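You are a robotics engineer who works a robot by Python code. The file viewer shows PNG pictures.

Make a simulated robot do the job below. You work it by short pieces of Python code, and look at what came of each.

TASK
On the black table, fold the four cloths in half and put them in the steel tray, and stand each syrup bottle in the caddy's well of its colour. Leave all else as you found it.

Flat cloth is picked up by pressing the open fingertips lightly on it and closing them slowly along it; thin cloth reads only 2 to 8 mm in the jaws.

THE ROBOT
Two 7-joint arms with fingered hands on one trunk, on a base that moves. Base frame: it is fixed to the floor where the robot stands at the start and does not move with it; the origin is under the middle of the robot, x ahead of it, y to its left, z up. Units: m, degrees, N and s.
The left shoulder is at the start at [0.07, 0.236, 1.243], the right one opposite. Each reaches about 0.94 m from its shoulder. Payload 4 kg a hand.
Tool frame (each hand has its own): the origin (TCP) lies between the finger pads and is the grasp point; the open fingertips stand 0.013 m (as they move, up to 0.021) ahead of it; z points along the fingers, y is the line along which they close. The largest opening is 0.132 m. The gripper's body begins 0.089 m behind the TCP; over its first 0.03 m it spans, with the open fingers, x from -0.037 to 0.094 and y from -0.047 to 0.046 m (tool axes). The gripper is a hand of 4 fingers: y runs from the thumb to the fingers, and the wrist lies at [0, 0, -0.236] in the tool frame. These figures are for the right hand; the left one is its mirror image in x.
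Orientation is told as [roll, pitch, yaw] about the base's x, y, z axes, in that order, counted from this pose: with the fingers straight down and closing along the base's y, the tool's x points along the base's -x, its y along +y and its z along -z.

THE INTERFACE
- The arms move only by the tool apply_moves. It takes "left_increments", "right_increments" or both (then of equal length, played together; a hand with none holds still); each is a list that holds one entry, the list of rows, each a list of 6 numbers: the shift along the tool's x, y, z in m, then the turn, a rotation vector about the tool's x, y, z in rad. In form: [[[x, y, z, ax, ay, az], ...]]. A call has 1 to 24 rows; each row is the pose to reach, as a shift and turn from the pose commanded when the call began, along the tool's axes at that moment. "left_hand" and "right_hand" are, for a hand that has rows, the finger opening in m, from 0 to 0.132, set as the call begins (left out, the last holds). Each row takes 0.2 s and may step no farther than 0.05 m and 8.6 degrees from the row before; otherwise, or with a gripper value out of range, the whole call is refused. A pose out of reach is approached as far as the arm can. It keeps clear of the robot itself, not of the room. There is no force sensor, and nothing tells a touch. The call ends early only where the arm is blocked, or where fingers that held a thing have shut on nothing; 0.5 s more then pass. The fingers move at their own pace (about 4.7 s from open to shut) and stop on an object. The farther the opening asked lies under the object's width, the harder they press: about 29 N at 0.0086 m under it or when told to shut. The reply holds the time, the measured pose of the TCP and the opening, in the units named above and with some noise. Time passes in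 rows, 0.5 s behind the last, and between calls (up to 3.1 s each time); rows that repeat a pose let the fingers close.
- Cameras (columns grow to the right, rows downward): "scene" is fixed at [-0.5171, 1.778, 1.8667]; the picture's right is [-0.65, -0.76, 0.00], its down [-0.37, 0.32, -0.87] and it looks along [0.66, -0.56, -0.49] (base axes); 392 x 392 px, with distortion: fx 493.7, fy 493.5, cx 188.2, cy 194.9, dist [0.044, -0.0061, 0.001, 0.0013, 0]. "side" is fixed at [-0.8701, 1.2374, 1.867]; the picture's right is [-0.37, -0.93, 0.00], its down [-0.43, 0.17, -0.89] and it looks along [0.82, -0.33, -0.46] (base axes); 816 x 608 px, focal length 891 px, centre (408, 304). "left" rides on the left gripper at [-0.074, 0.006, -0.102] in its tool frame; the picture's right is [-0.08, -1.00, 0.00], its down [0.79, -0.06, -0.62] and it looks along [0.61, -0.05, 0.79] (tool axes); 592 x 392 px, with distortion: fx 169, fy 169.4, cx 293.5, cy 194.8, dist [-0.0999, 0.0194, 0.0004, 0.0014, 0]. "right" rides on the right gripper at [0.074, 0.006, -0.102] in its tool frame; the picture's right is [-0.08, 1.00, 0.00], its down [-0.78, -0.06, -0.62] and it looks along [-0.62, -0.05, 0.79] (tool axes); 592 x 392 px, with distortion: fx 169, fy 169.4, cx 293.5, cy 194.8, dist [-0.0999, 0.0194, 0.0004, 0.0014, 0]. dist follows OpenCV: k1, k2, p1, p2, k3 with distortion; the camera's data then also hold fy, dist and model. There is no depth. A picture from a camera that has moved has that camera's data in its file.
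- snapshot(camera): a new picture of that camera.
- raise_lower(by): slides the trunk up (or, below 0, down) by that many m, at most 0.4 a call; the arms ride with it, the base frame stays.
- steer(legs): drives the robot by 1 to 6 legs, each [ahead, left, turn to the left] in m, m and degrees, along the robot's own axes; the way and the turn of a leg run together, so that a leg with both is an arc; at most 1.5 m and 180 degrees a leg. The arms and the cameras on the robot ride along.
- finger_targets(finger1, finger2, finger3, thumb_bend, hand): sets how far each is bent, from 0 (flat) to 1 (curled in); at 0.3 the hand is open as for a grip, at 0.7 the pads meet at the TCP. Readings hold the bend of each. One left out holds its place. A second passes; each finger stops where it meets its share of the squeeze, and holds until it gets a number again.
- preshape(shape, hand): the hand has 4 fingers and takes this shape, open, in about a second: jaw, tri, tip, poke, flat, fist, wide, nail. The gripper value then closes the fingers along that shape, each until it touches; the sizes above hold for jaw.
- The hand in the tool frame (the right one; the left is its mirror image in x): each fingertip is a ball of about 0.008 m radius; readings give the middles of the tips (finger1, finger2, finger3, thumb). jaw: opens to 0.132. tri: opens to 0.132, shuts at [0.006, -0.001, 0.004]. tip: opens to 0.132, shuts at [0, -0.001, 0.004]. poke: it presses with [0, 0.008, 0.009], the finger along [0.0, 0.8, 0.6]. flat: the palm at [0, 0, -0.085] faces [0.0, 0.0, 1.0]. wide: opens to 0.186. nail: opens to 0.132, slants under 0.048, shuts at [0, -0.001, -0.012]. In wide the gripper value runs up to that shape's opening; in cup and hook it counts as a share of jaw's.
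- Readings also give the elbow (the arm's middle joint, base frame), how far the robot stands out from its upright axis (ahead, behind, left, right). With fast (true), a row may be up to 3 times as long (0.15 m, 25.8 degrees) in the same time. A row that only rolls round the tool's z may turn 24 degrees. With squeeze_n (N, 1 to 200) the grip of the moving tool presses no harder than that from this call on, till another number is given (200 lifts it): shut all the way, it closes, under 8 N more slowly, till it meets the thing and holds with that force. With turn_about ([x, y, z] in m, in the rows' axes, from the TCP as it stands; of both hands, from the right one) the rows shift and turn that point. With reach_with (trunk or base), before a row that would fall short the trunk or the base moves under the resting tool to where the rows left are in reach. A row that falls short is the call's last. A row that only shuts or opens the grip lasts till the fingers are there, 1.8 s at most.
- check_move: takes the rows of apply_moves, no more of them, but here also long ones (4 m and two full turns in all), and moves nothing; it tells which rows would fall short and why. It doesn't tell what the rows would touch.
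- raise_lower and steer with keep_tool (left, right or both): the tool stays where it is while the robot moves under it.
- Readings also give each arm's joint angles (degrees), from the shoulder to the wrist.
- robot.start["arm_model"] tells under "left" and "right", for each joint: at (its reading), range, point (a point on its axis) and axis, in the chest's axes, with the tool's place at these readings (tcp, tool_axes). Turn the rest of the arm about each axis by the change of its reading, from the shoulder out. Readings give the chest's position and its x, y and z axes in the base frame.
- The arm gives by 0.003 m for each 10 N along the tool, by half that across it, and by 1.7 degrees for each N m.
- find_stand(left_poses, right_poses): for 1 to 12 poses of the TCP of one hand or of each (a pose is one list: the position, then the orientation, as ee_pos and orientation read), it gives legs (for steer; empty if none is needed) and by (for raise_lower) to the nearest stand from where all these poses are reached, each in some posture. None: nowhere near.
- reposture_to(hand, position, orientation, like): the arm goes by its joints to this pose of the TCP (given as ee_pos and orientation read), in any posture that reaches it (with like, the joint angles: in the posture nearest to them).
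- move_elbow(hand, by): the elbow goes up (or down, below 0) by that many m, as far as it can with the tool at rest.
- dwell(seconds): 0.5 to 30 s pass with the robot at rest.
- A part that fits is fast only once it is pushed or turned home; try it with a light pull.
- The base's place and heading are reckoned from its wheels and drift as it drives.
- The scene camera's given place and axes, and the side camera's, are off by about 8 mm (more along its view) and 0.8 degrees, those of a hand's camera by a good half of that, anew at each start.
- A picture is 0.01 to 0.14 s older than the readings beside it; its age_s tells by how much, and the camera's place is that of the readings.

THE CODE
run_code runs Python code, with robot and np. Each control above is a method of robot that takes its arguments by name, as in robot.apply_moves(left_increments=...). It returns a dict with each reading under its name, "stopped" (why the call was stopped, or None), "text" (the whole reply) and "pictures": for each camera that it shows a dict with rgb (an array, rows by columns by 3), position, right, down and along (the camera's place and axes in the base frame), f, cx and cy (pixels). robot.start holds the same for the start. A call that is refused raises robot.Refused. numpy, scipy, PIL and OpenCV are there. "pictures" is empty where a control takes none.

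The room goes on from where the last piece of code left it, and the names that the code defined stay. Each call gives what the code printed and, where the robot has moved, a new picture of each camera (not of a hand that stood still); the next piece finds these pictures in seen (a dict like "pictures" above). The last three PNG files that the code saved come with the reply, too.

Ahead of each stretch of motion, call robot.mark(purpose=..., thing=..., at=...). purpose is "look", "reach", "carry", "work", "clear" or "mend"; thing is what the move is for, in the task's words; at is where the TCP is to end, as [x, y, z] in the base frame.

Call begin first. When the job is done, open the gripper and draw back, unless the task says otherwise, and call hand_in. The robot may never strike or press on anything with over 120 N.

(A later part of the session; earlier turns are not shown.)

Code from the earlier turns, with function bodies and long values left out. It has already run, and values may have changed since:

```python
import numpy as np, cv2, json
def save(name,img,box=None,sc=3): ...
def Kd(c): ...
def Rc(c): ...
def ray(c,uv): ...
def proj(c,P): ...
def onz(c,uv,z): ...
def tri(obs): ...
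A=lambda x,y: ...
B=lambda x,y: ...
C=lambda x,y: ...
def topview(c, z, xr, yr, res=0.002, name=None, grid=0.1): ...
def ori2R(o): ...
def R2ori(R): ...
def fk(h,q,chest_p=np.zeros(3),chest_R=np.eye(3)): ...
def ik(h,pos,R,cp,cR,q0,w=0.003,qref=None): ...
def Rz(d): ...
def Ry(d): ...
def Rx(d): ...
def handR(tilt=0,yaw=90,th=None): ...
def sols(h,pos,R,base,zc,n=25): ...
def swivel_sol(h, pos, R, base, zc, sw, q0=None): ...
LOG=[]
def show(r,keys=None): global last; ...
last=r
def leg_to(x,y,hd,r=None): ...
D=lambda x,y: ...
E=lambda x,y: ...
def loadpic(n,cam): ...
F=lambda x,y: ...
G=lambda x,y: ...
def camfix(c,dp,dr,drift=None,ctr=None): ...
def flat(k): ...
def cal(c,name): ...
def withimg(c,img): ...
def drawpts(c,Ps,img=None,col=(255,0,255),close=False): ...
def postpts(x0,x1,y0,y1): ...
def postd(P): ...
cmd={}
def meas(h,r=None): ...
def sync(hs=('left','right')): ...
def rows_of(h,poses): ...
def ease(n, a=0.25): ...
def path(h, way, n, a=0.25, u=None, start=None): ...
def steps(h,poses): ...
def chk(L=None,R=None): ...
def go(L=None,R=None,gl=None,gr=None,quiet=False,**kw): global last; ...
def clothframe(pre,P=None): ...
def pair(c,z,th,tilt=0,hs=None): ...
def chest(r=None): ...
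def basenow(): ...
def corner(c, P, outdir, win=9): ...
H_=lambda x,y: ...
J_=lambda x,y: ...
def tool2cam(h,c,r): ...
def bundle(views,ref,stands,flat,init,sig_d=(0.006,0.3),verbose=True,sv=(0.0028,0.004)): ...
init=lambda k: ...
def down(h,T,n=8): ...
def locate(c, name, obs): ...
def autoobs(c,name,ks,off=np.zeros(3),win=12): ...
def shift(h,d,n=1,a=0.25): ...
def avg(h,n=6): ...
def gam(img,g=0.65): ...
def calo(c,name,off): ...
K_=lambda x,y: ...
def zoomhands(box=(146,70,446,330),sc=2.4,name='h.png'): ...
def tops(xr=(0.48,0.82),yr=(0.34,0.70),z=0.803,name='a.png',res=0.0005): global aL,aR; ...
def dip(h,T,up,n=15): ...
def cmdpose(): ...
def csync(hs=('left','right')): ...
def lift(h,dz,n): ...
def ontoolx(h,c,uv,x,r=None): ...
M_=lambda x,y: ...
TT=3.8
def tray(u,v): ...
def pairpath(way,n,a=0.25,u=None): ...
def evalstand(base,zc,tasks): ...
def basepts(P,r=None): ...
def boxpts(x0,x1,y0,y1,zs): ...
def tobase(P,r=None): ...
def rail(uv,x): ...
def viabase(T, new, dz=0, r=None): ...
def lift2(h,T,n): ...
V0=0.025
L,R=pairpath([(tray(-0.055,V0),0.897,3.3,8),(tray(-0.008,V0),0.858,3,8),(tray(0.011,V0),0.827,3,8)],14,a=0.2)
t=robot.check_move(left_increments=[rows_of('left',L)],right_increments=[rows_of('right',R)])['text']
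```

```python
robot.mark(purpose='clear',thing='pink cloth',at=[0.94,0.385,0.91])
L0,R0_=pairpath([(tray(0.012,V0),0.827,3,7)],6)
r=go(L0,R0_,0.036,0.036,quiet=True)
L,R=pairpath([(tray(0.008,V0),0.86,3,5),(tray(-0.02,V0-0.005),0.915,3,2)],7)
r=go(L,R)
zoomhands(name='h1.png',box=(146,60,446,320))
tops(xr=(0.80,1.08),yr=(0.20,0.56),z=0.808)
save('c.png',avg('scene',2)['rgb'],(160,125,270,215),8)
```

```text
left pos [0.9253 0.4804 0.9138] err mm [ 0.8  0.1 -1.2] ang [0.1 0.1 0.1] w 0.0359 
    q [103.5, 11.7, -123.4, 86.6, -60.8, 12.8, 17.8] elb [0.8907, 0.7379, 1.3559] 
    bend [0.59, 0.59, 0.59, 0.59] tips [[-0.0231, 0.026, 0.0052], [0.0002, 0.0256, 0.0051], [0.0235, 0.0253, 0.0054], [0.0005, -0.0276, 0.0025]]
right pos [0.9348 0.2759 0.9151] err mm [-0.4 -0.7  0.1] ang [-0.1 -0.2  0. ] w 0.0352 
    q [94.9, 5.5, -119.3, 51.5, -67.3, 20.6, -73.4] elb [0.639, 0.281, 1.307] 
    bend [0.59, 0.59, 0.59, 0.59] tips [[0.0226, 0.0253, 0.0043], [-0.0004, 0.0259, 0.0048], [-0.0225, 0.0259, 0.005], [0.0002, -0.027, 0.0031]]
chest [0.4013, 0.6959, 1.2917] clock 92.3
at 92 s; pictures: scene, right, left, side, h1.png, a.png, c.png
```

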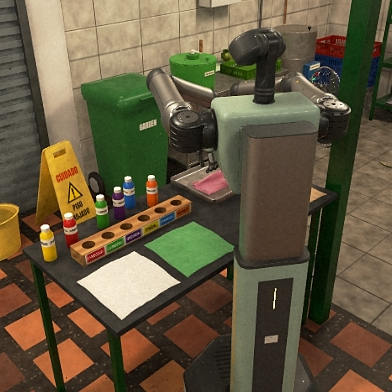

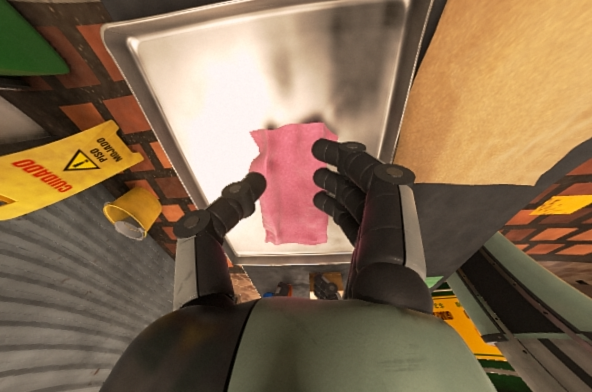

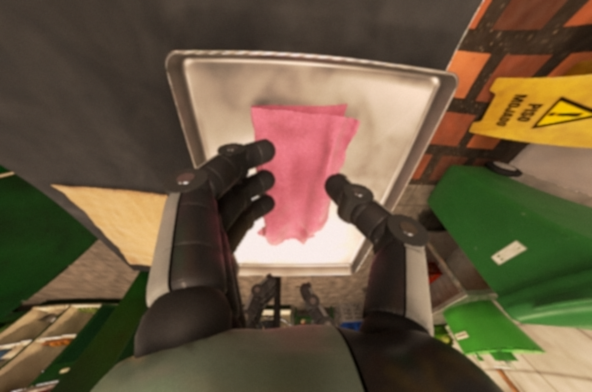

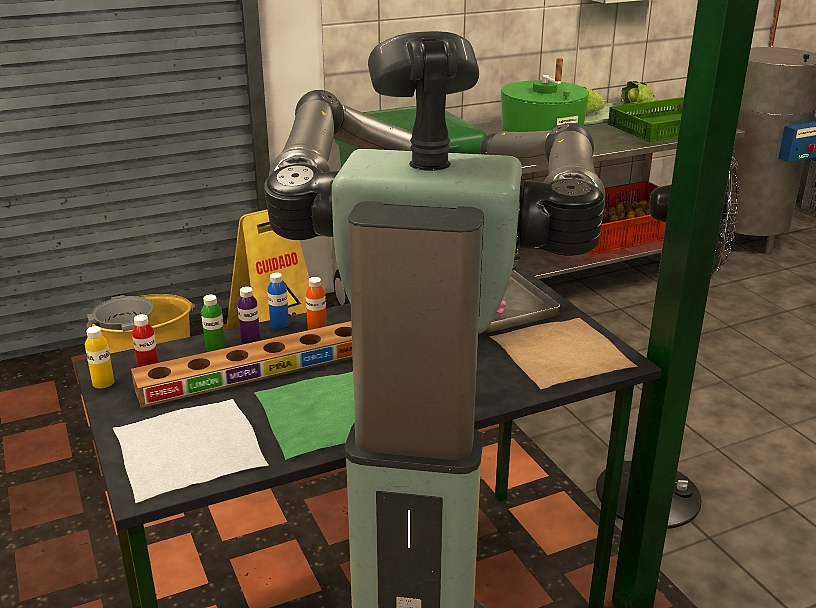

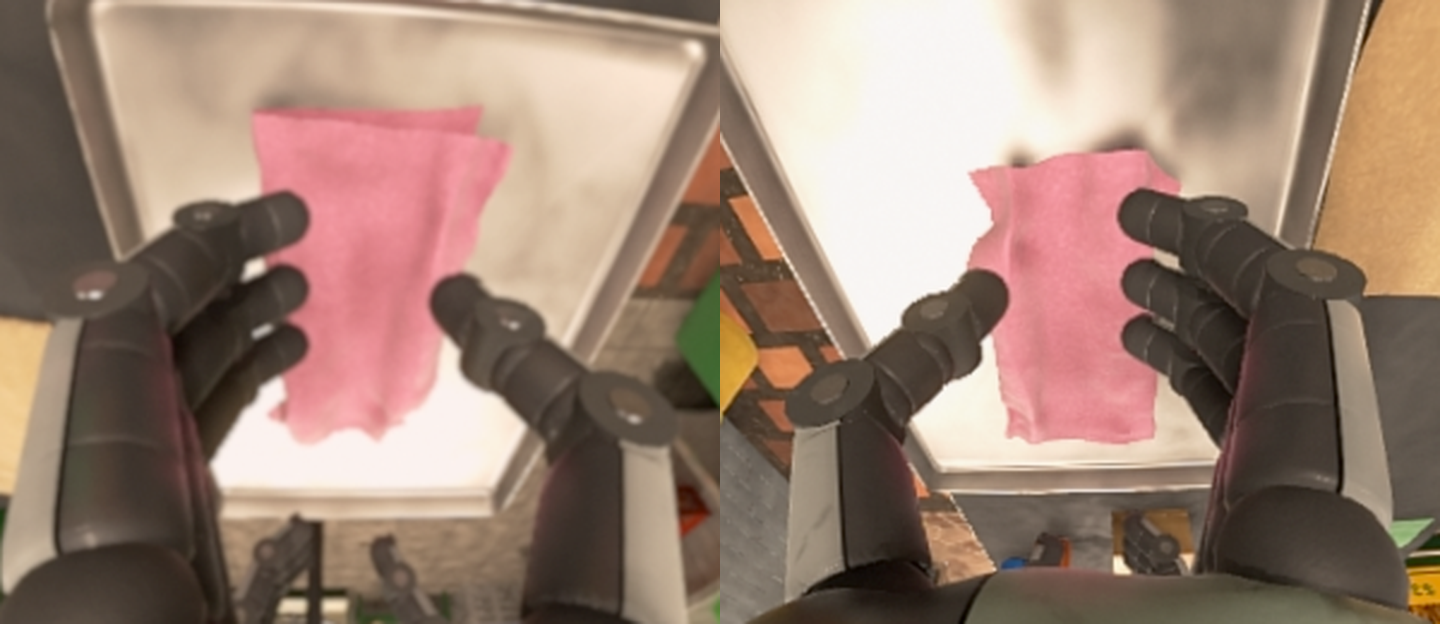

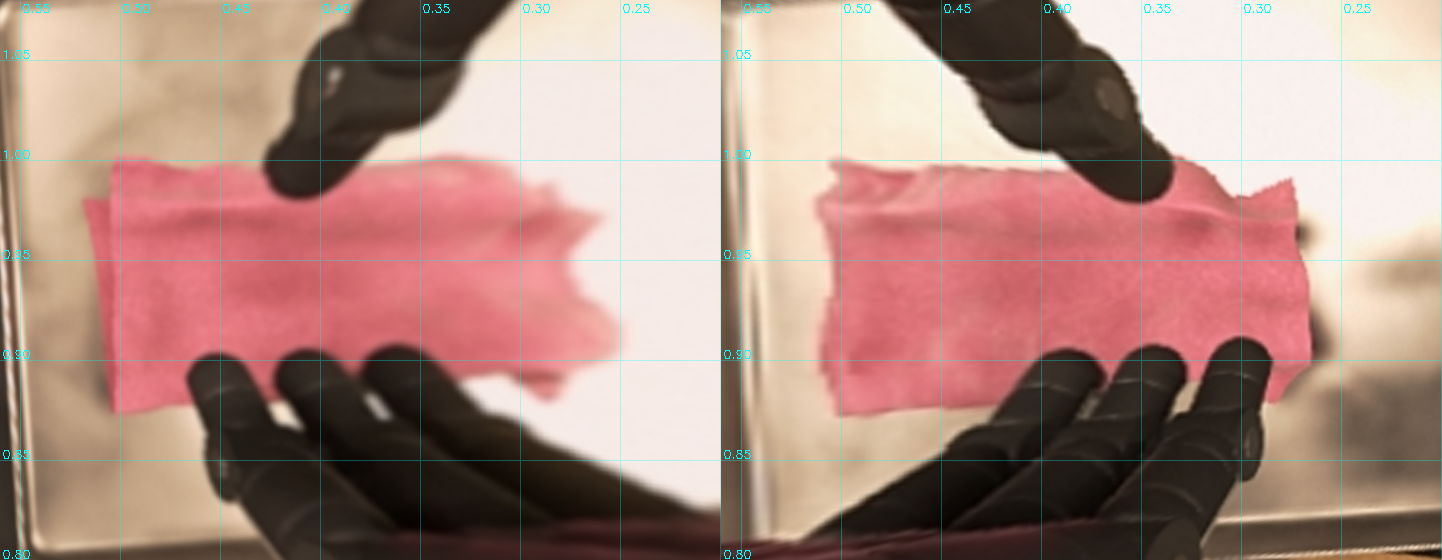

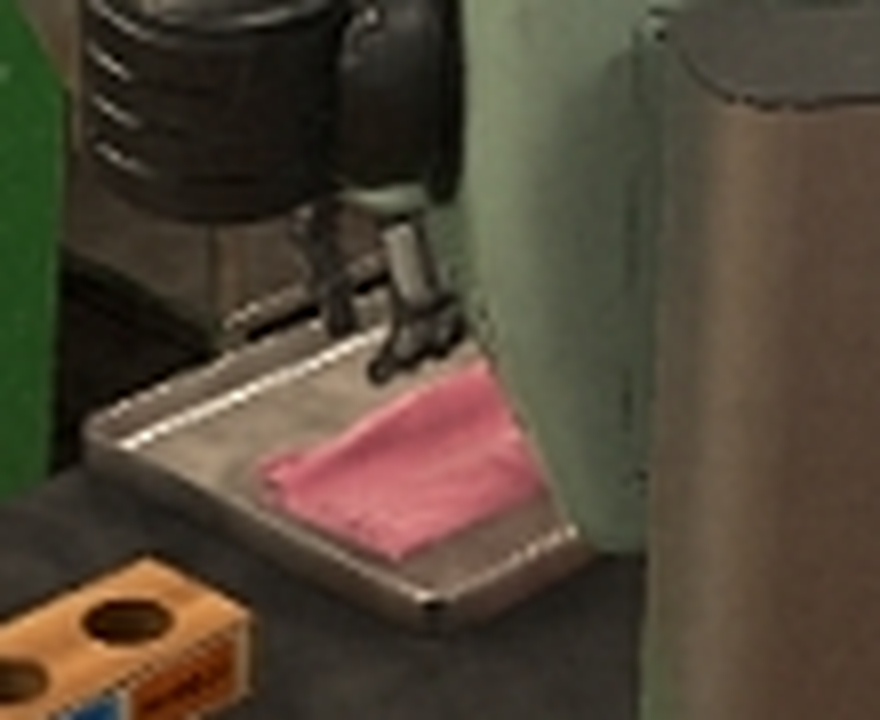

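```python
def swivel_now(h,r=None):
    r=r or last;cp_,cR=chest(r);P,_=fk(h,r[h+'_joint angles'],cp_,cR);sh=P[1];sg=1 if h=='left' else -1
    a=P[4]-sh;a/=np.linalg.norm(a);o=np.cross([0,0,1],a)*sg;o/=np.linalg.norm(o);u=np.cross(a,o)*sg;e=P[3]-sh
    return np.degrees(np.arctan2(e@u,e@o))
print([ (round(swivel_now('left',r_)),round(swivel_now('right',r_))) for r_ in LOG[-16:] if 'left_joint angles' in r_])
RAD=[0.06,0.06,0.062,0.045,0.05,0.045]
def clear(P):
    # gap between the arm's skin and the post
    out=1
    for i,(r0,r1) in zip(range(1,7),[(0.06,0.06),(0.055,0.06),(0.06,0.04),(0.04,0.05),(0.05,0.04),(0.045,0.03)]):
        pts=np.linspace(P[i],P[i+1],14);rr=np.linspace(r0,r1,14)
        dx=np.maximum(np.maximum(0.525-pts[:,0],pts[:,0]-0.605),0);dy=np.maximum(np.maximum(-0.04-pts[:,1],pts[:,1]-0.04),0)
        out=min(out,(np.hypot(dx,dy)-rr).min())
    return out
def simR(poses,sws=(15,30),base=None):
    b,zc=base or basenow()
    for p,R in poses:
        s=''
        for sw in sws:
            q,P,e=swivel_sol('right',p,R,b,zc,sw);s+=' | sw%d gap %.3f elb %s e%.3f'%(sw,clear(P),P[3].round(2),e)
        print(p.round(3),s)
HS=0.092
c,th=clothframe('t');print(c,th)
L,R=pairpath([((0.74,0.37),0.92,th,0),((0.675,0.30),0.90,th,-1),((0.664,0.243),0.865,th,-2)],14)
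simR(R[1::2]+[pair((0.664,0.243),0.812,th,-2)[1]])
chk(L,R)
```

```text
[(21, 24), (20, 23), (20, 23), (31, 26), (19, 29), (19, 29), (24, 25), (23, 32), (26, 38), (26, 39), (18, 29), (34, 38), (30, 21), (35, 30), (35, 31), (32, 28)]
[0.6642 0.2394 0.8034] 0.3984245483720162
[0.904 0.277 0.917]  | sw15 gap 0.146 elb [0.62 0.25 1.29] e0.000 | sw30 gap 0.154 elb [0.62 0.25 1.32] e0.000
[0.839 0.278 0.919]  | sw15 gap 0.095 elb [0.57 0.19 1.3 ] e0.000 | sw30 gap 0.109 elb [0.58 0.21 1.35] e0.000
[0.778 0.278 0.92 ]  | sw15 gap 0.063 elb [0.53 0.16 1.31] e0.000 | sw30 gap 0.080 elb [0.54 0.18 1.36] e0.000
[0.725 0.273 0.919]  | sw15 gap 0.048 elb [0.49 0.14 1.31] e0.000 | sw30 gap 0.061 elb [0.51 0.16 1.37] e0.000
[0.681 0.221 0.905]  | sw15 gap 0.052 elb [0.44 0.12 1.31] e0.000 | sw30 gap 0.056 elb [0.46 0.14 1.36] e0.000
[0.667 0.173 0.881]  | sw15 gap 0.043 elb [0.42 0.12 1.29] e0.000 | sw30 gap 0.048 elb [0.44 0.13 1.34] e0.000
[0.665 0.151 0.865]  | sw15 gap 0.037 elb [0.41 0.12 1.28] e0.000 | sw30 gap 0.041 elb [0.44 0.12 1.33] e0.000
[0.665 0.151 0.812]  | sw15 gap 0.037 elb [0.42 0.12 1.24] e0.000 | sw30 gap 0.039 elb [0.45 0.12 1.29] e0.000
left 14 (np.float64(0.0349), np.float64(0.54))
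right 14 (np.float64(0.0363), np.float64(0.54))
every row is in reach
left fingertips at the last pose, as now bent (base frame): [[0.637, 0.357, 0.86], [0.637, 0.334, 0.86], [0.637, 0.311, 0.86], [0.691, 0.335, 0.86]]
right fingertips at the last pose, as now bent (base frame): [[0.639, 0.127, 0.86], [0.639, 0.15, 0.86], [0.639, 0.173, 0.86], [0.692, 0.151, 0.86]]
at 92 s; pictures: scene, side
```

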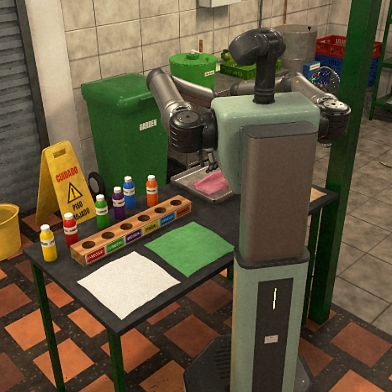

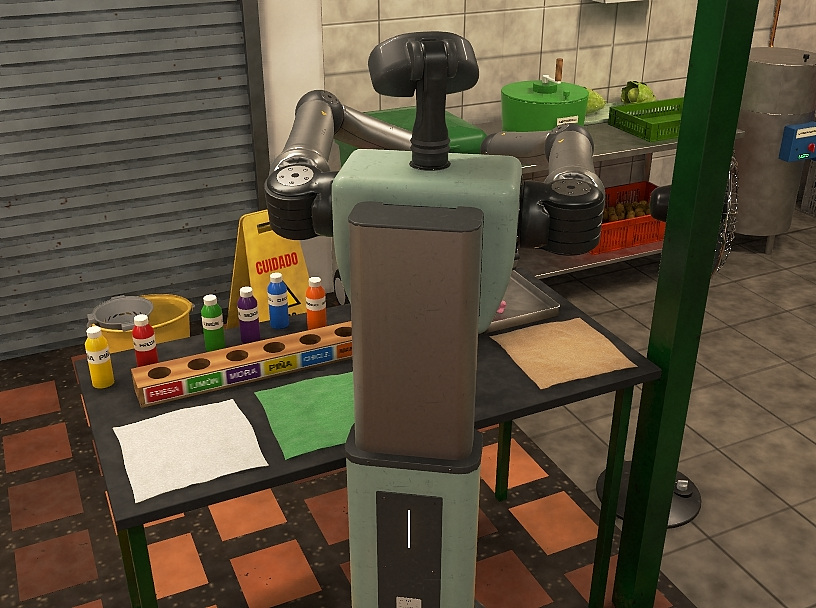

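```python
robot.mark(purpose='reach',thing='tan cloth',at=[0.664,0.24,0.865])
L,R=pairpath([((0.76,0.375),0.92,th,0),((0.68,0.30),0.895,th,-1)],11)
r=go(L,R)
def gapnow(): return clear(fk('right',last['right_joint angles'],*chest())[0])
print('gap',gapnow(),swivel_now('right'))
tops(xr=(0.48,0.84),yr=(0.0,0.42),z=0.803)
```

```text
left pos [0.6792 0.3913 0.8938] err mm [-0.2 -0.7 -1.2] ang [-0.1  0.1 -0.1] w 0.0359 
    q [98.1, -11.5, -113.7, 92.1, -63.6, 7.5, 43.8] elb [0.8151, 0.6181, 1.326] 
    bend [0.59, 0.59, 0.59, 0.59] tips [[-0.0231, 0.026, 0.0052], [0.0002, 0.0256, 0.0051], [0.0235, 0.0253, 0.0054], [0.0005, -0.0276, 0.0025]]
right pos [0.6812 0.2075 0.8942] err mm [ 0.6 -0.5 -0.8] ang [ 0.  -0.4  0. ] w 0.0352 
    q [99.4, 48.6, -118.5, 106.2, -68.3, 0.2, -64.2] elb [0.4351, 0.1249, 1.3169] 
    bend [0.59, 0.59, 0.59, 0.59] tips [[0.0226, 0.0253, 0.0043], [-0.0004, 0.0259, 0.0048], [-0.0225, 0.0259, 0.005], [0.0002, -0.027, 0.0031]]
chest [0.3994, 0.6949, 1.291] clock 95.5
gap 0.0509962941497714 19.445886744714258
at 96 s; pictures: scene, right, left, side, a.png
```

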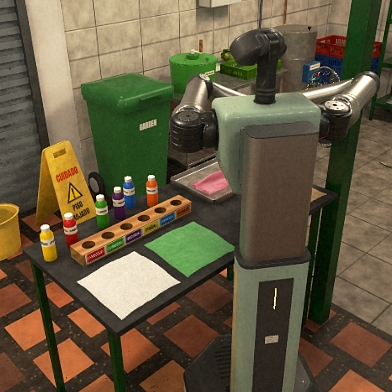

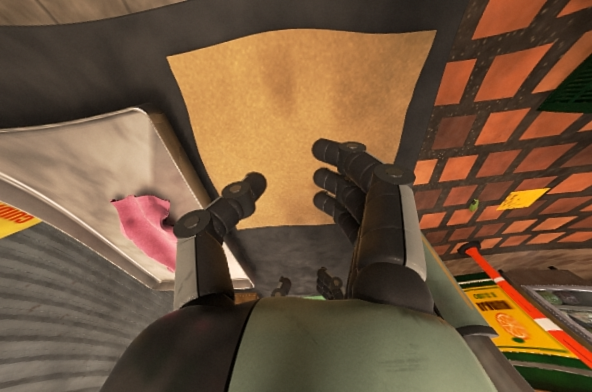

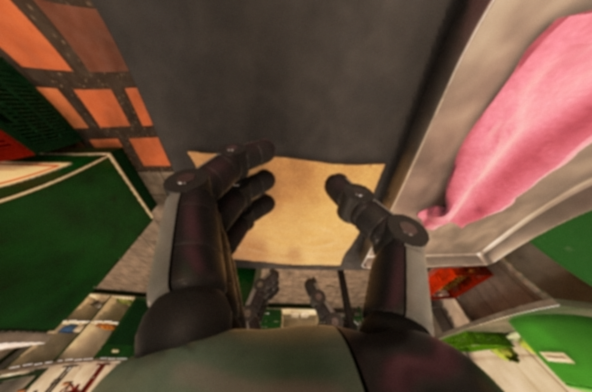

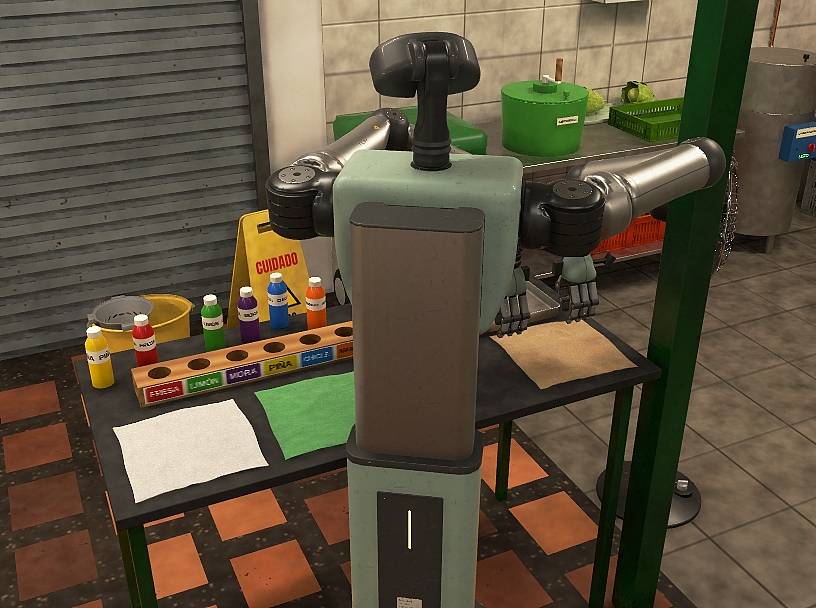

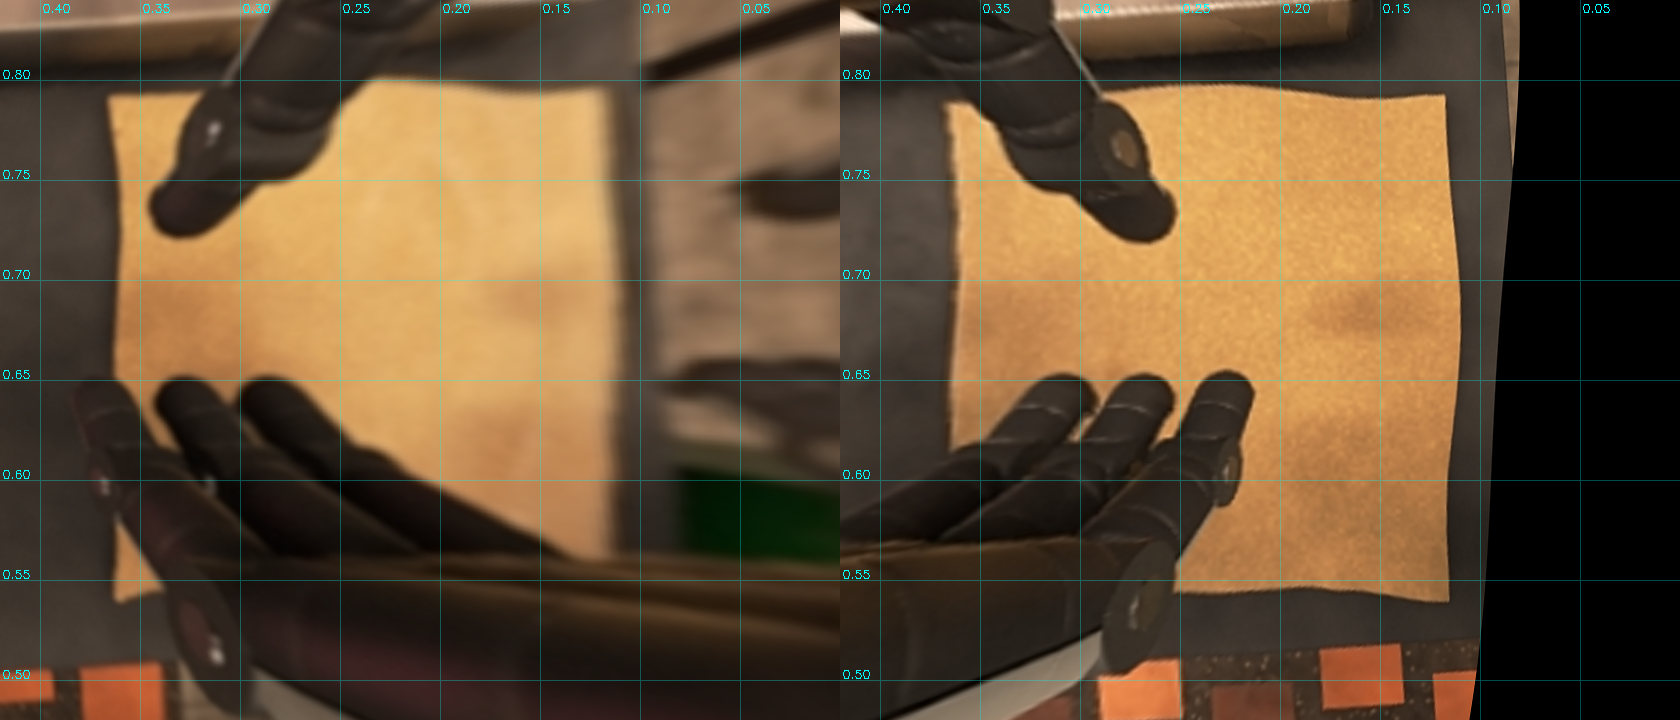

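```python
robot.mark(purpose='reach',thing='tan cloth',at=[0.666,0.239,0.81])
Rd=handR(-2,90,0.2)
Lt=(np.array([0.6655,0.334,0.8102]),Rd);Rt=(np.array([0.667,0.144,0.8106]),Rd)
def down2(h,T,n=10,up=0.022):
    return path(h,[(T[0]+[0,0,up],T[1]),T],n,u=np.array([0,0.68,1]))
L=down2('left',Lt);R=down2('right',Rt)
t=robot.check_move(left_increments=[rows_of('left',L)],right_increments=[rows_of('right',R)])['text'];print(t[:200])
if t.startswith('every'):
    r=go(L,R,0.034,0.034)
    print('gap',gapnow())
    tops(xr=(0.50,0.82),yr=(0.08,0.40),z=0.803)
```

```text
every row is in reach
left fingertips at the last pose, as now bent (base frame): [[0.639, 0.356, 0.805], [0.639, 0.333, 0.805], [0.639, 0.31, 0.805], [0.693, 0.333, 0.805]]
right fingertips at the la
left pos [0.666  0.3332 0.812 ] err mm [ 0.5 -0.8  1.8] ang [-0.2 -0.5  0. ] w 0.035 
    q [83.9, -22.2, -117.1, 66.7, -64.0, 5.3, 31.4] elb [0.763, 0.5792, 1.2439] 
    bend [0.6, 0.6, 0.59, 0.59] tips [[-0.0219, 0.0247, 0.0056], [0.0008, 0.0255, 0.0046], [0.0224, 0.0253, 0.0053], [0.001, -0.027, 0.0031]]
right pos [0.6695 0.1437 0.8142] err mm [ 2.5 -0.3  3.6] ang [-0.1 -0.8  0. ] w 0.0336 
    q [92.0, 48.1, -124.2, 91.6, -58.4, 0.5, -76.8] elb [0.438, 0.125, 1.282] 
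    bend [0.6, 0.6, 0.6, 0.6] tips [[0.0224, 0.0256, 0.0044], [-0.0009, 0.0258, 0.0055], [-0.0226, 0.0252, 0.0051], [-0.0003, -0.0255, 0.0029]]
chest [0.3981, 0.6957, 1.2906] clock 98.0
gap 0.036512769864363116
at 98 s; pictures: scene, right, left, side, a.png
```

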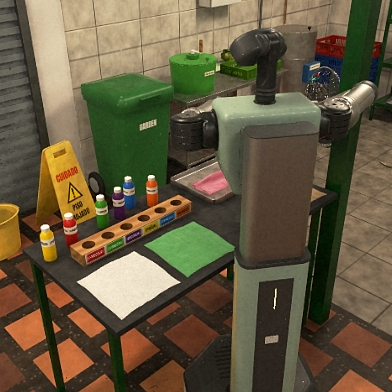

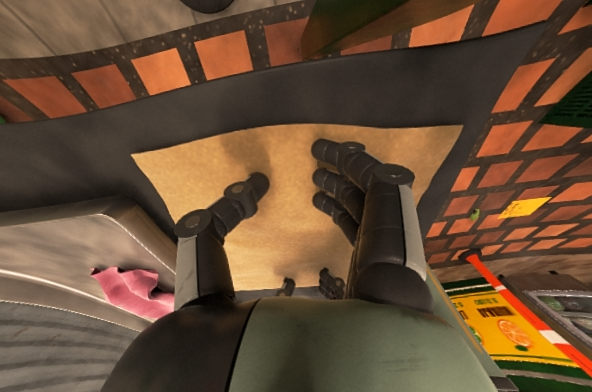

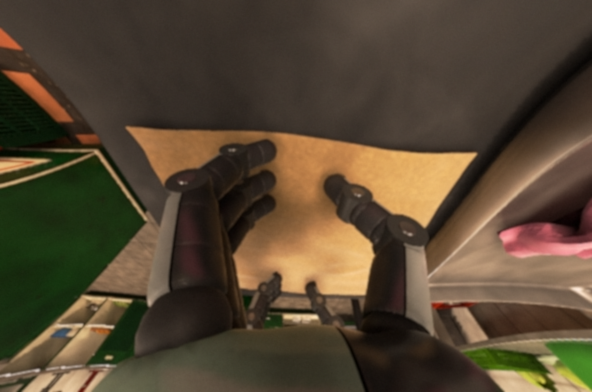

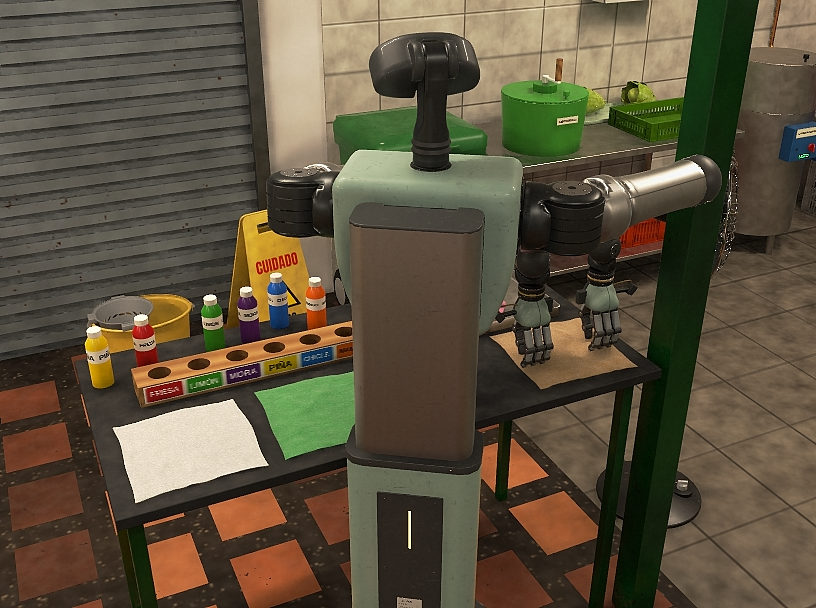

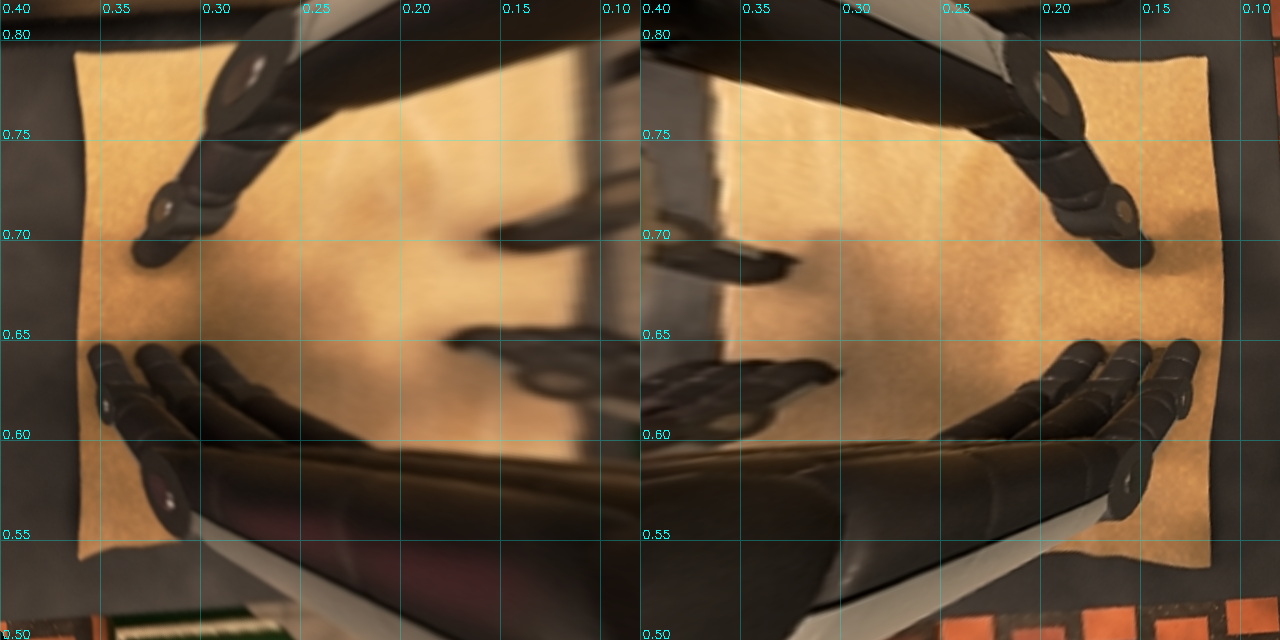

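```python
robot.mark(purpose='reach',thing='tan cloth',at=[0.666,0.239,0.81])
L=path('left',[(cmd['left'][0]+[0,0,-0.0008],cmd['left'][1])],2);L+=[L[-1]]*7
R=[cmd['right']]*9
r=go(L,R,0.0,0.0,squeeze_n=7)
zoomhands(name='h1.png')
tops(xr=(0.50,0.82),yr=(0.08,0.40),z=0.803)
```

```text
left pos [0.6677 0.333  0.8114] err mm [ 2.2 -1.   2. ] ang [-0.2 -0.7  0.1] w 0.0095 
    q [83.9, -22.2, -117.2, 66.5, -63.9, 5.3, 31.2] elb [0.7628, 0.5791, 1.2429] 
    bend [0.7, 0.74, 0.74, 0.63] tips [[-0.0231, 0.0085, 0.0041], [-0.0006, -0.0015, 0.0042], [0.0234, -0.0014, 0.0045], [0.0006, -0.0196, 0.0012]]
right pos [0.6665 0.1435 0.8147] err mm [-0.5 -0.5  4.1] ang [ 0. -0.  0.] w 0.0067 
    q [92.1, 47.9, -124.3, 91.4, -59.2, 0.9, -76.9] elb [0.439, 0.1261, 1.2818] 
    bend [0.7, 0.71, 0.72, 0.66] tips [[0.0237, 0.0088, 0.0041], [0.0002, 0.0047, 0.0059], [-0.0232, 0.002, 0.0046], [0.0005, -0.0127, 0.0019]]
chest [0.3979, 0.6959, 1.2904] clock 101.9
at 102 s; pictures: scene, right, left, side, h1.png, a.png
```

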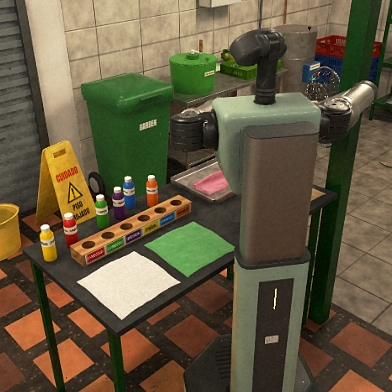

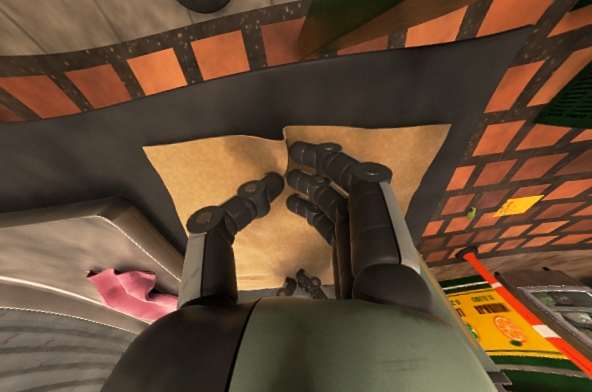

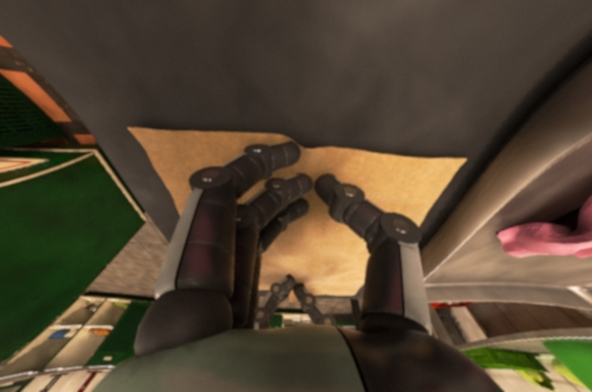

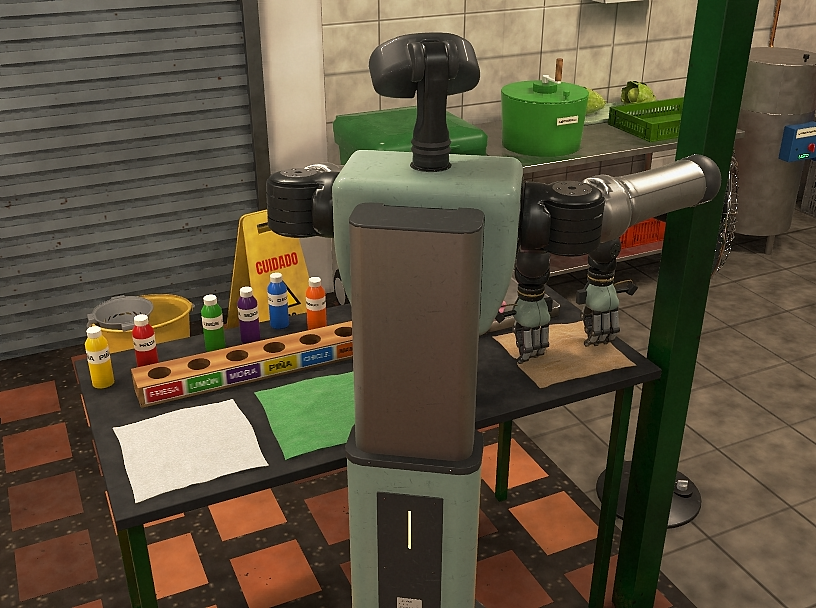

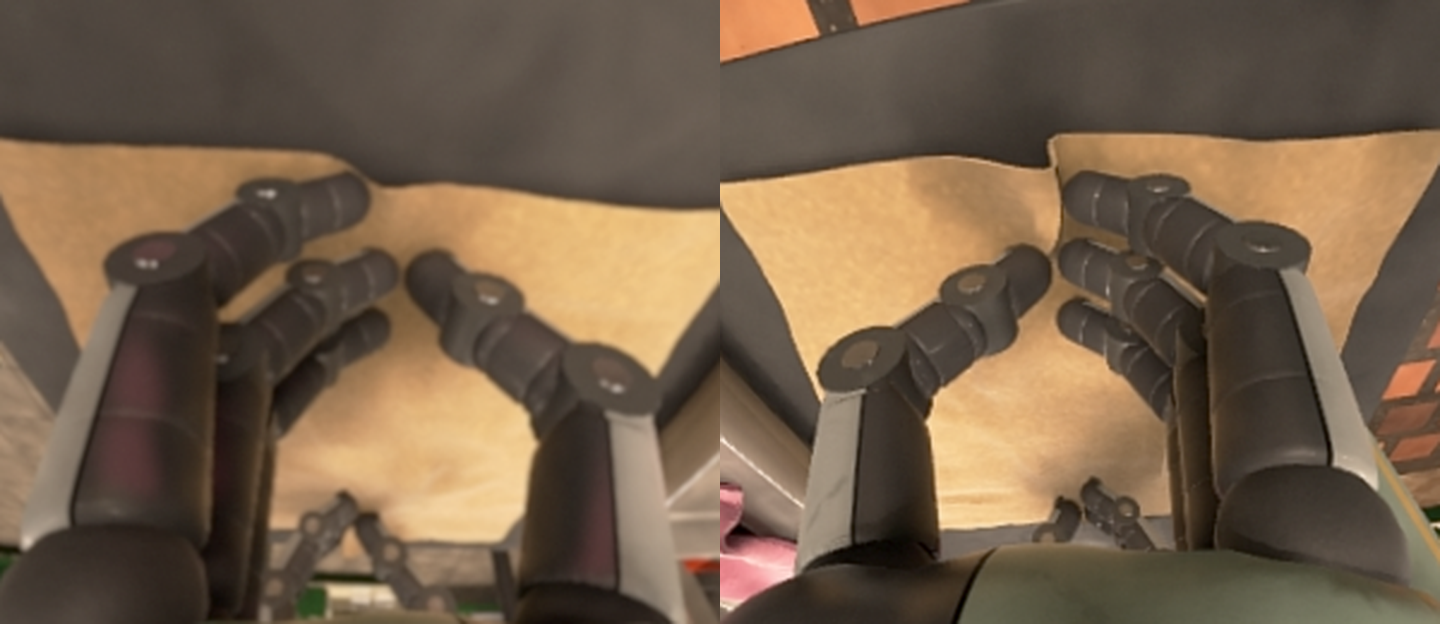

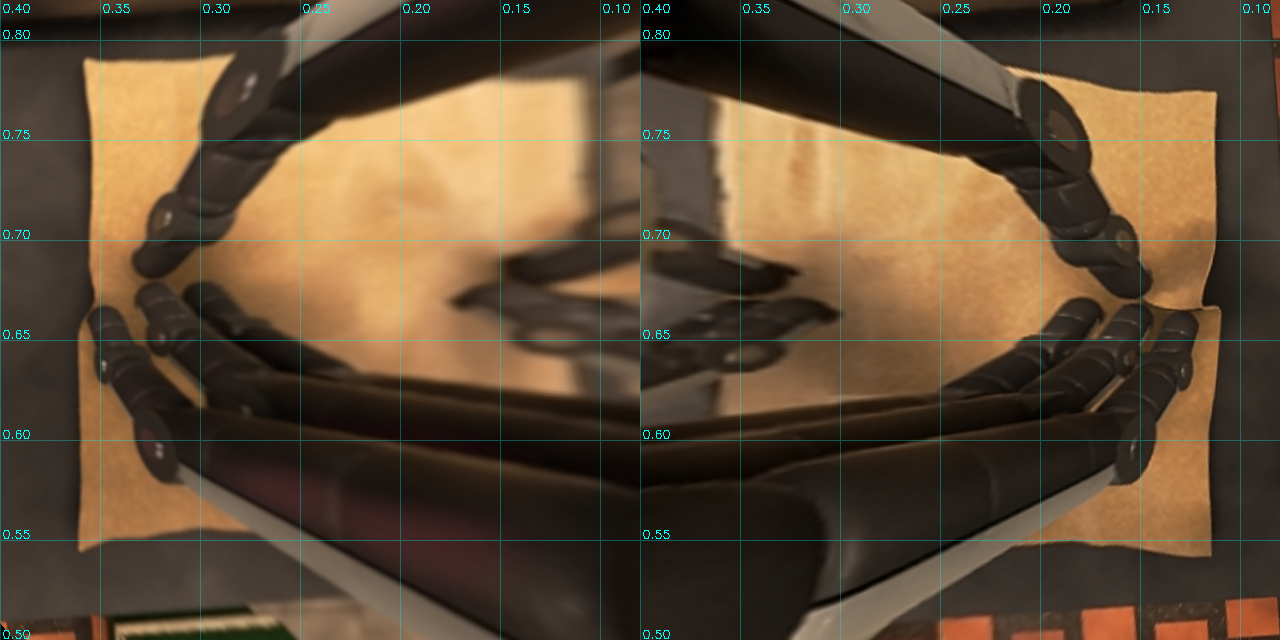

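```python
robot.mark(purpose='mend',thing='tan cloth',at=[0.663,0.239,0.808])
Lt=(np.array([0.6655,0.333,0.8072]),handR(-0.7,90,0.2));Rt=(np.array([0.6585,0.144,0.8090]),handR(-0.9,90,0.2))
def dip(h,T,up,n):
    p,R=cmd[h]
    A=[(p+[0,0,up*0.7],R),(p+[0,0,up],R)]
    return A+path(h,[(T[0]+[0,0,up],T[1])],n-6,a=0.05,start=A[-1])+[(T[0]+[0,0,up*k],T[1]) for k in(0.65,0.35,0.12,0)]
# lift first, open when clear
L=dip('left',Lt,0.014,13);R=dip('right',Rt,0.014,13)
r=go(L[:2],R[:2],quiet=True)
r=go(L[2:],R[2:],0.04,0.04,squeeze_n=20)
tops(xr=(0.50,0.82),yr=(0.08,0.40),z=0.803)
```

```text
STOPPED stopped in row 2 (left hand): the held thing left the tool; the commanded pose is now the measured one
left pos [0.6653 0.3326 0.8115] err mm [-0.2 -0.4  4.3] ang [ 0.  -0.1  0. ] w 0.0403 
    q [83.8, -23.0, -117.3, 66.0, -64.5, 5.0, 31.5] elb [0.7589, 0.576, 1.243] 
    bend [0.58, 0.58, 0.58, 0.58] tips [[-0.0225, 0.0279, 0.0043], [-0.0003, 0.0266, 0.0046], [0.0227, 0.0269, 0.0052], [-0.0009, -0.0295, 0.0044]]
right pos [0.6598 0.1433 0.814 ] err mm [ 1.3 -0.7  5. ] ang [-0.3 -0.5 -0.1] w 0.0397 
    q [91.9, 50.4, -124.0, 93.6, -57.9, -1.0, -77.3] elb [0.4251, 0.122, 1.2819] 
    bend [0.58, 0.58, 0.58, 0.58] tips [[0.0229, 0.0279, 0.0052], [0.0001, 0.0279, 0.0056], [-0.0225, 0.0278, 0.0055], [-0.0003, -0.0287, 0.0033]]
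chest [0.3975, 0.6966, 1.2909] clock 105.5
at 106 s; pictures: scene, right, left, side, a.png
```

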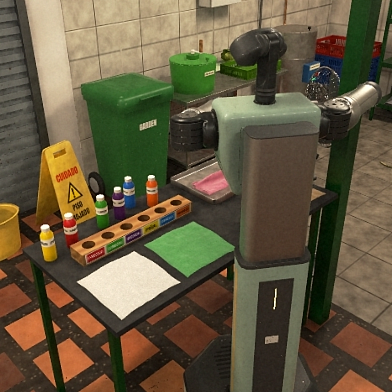

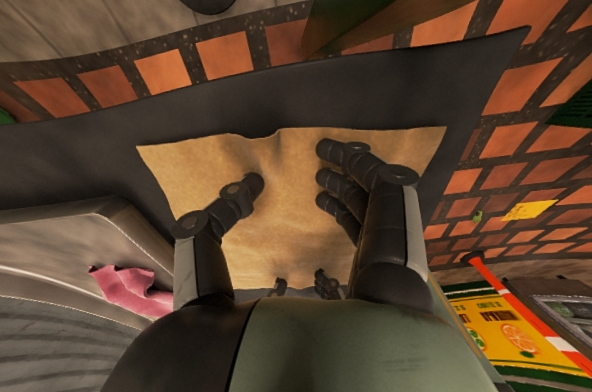

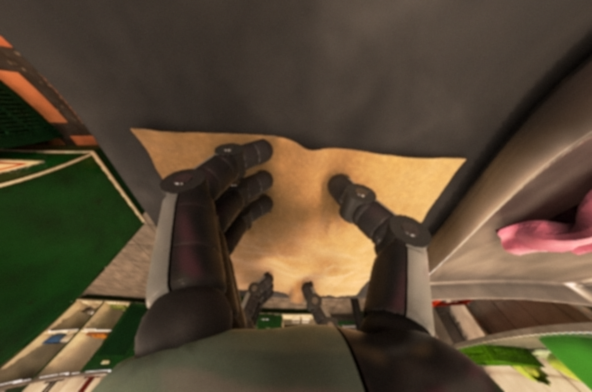

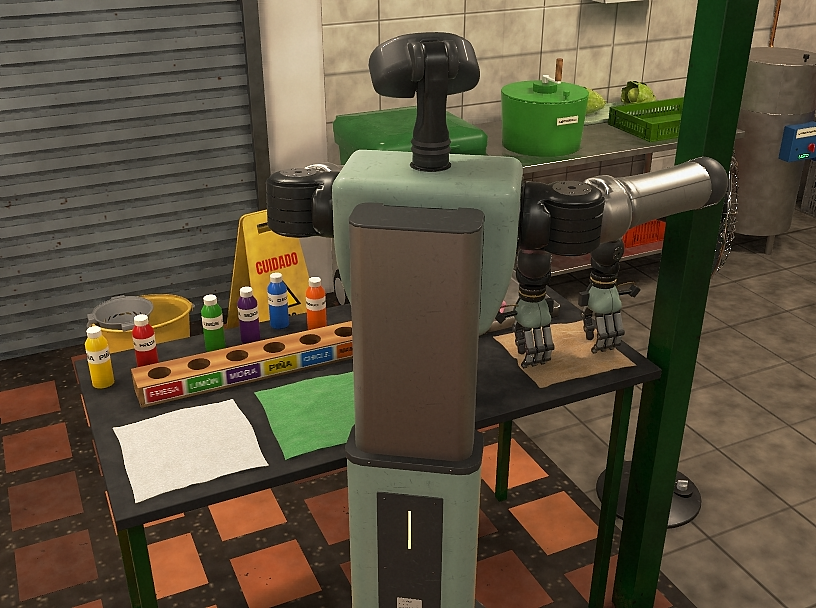

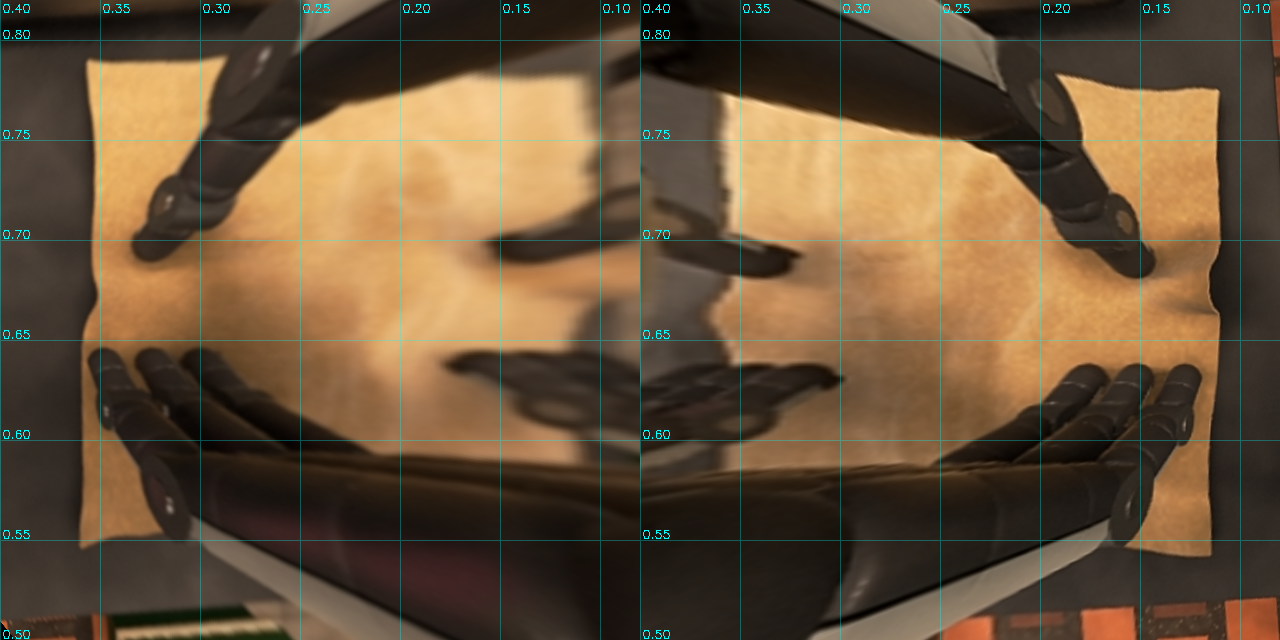

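```python
r=go([cmd['left']]*3,[cmd['right']]*3,0.022,0.022)
zoomhands(name='h1.png')
tops(xr=(0.50,0.82),yr=(0.08,0.40),z=0.803)
```

```text
left pos [0.6635 0.3318 0.8105] err mm [-2.  -1.2  3.3] ang [0.1 0.5 0.1] w 0.016 
    q [83.5, -23.0, -117.3, 65.6, -64.3, 5.4, 31.2] elb [0.7581, 0.576, 1.2421] 
    bend [0.65, 0.67, 0.7, 0.66] tips [[-0.0232, 0.0173, 0.0036], [-0.0003, 0.0136, 0.0037], [0.0229, 0.0091, 0.0042], [0.0004, -0.0127, 0.0017]]
right pos [0.6578 0.1434 0.8131] err mm [-0.7 -0.6  4.1] ang [-0.4  0.3 -0.2] w 0.016 
    q [91.8, 49.9, -124.1, 93.4, -58.5, -0.9, -76.9] elb [0.428, 0.1219, 1.2809] 
    bend [0.63, 0.68, 0.7, 0.65] tips [[0.0224, 0.0198, 0.0055], [0.0008, 0.0117, 0.0047], [-0.0226, 0.0089, 0.0036], [0.0, -0.0141, 0.0018]]
chest [0.3969, 0.6963, 1.2905] clock 107.8
at 108 s; pictures: scene, right, left, side, h1.png, a.png
```

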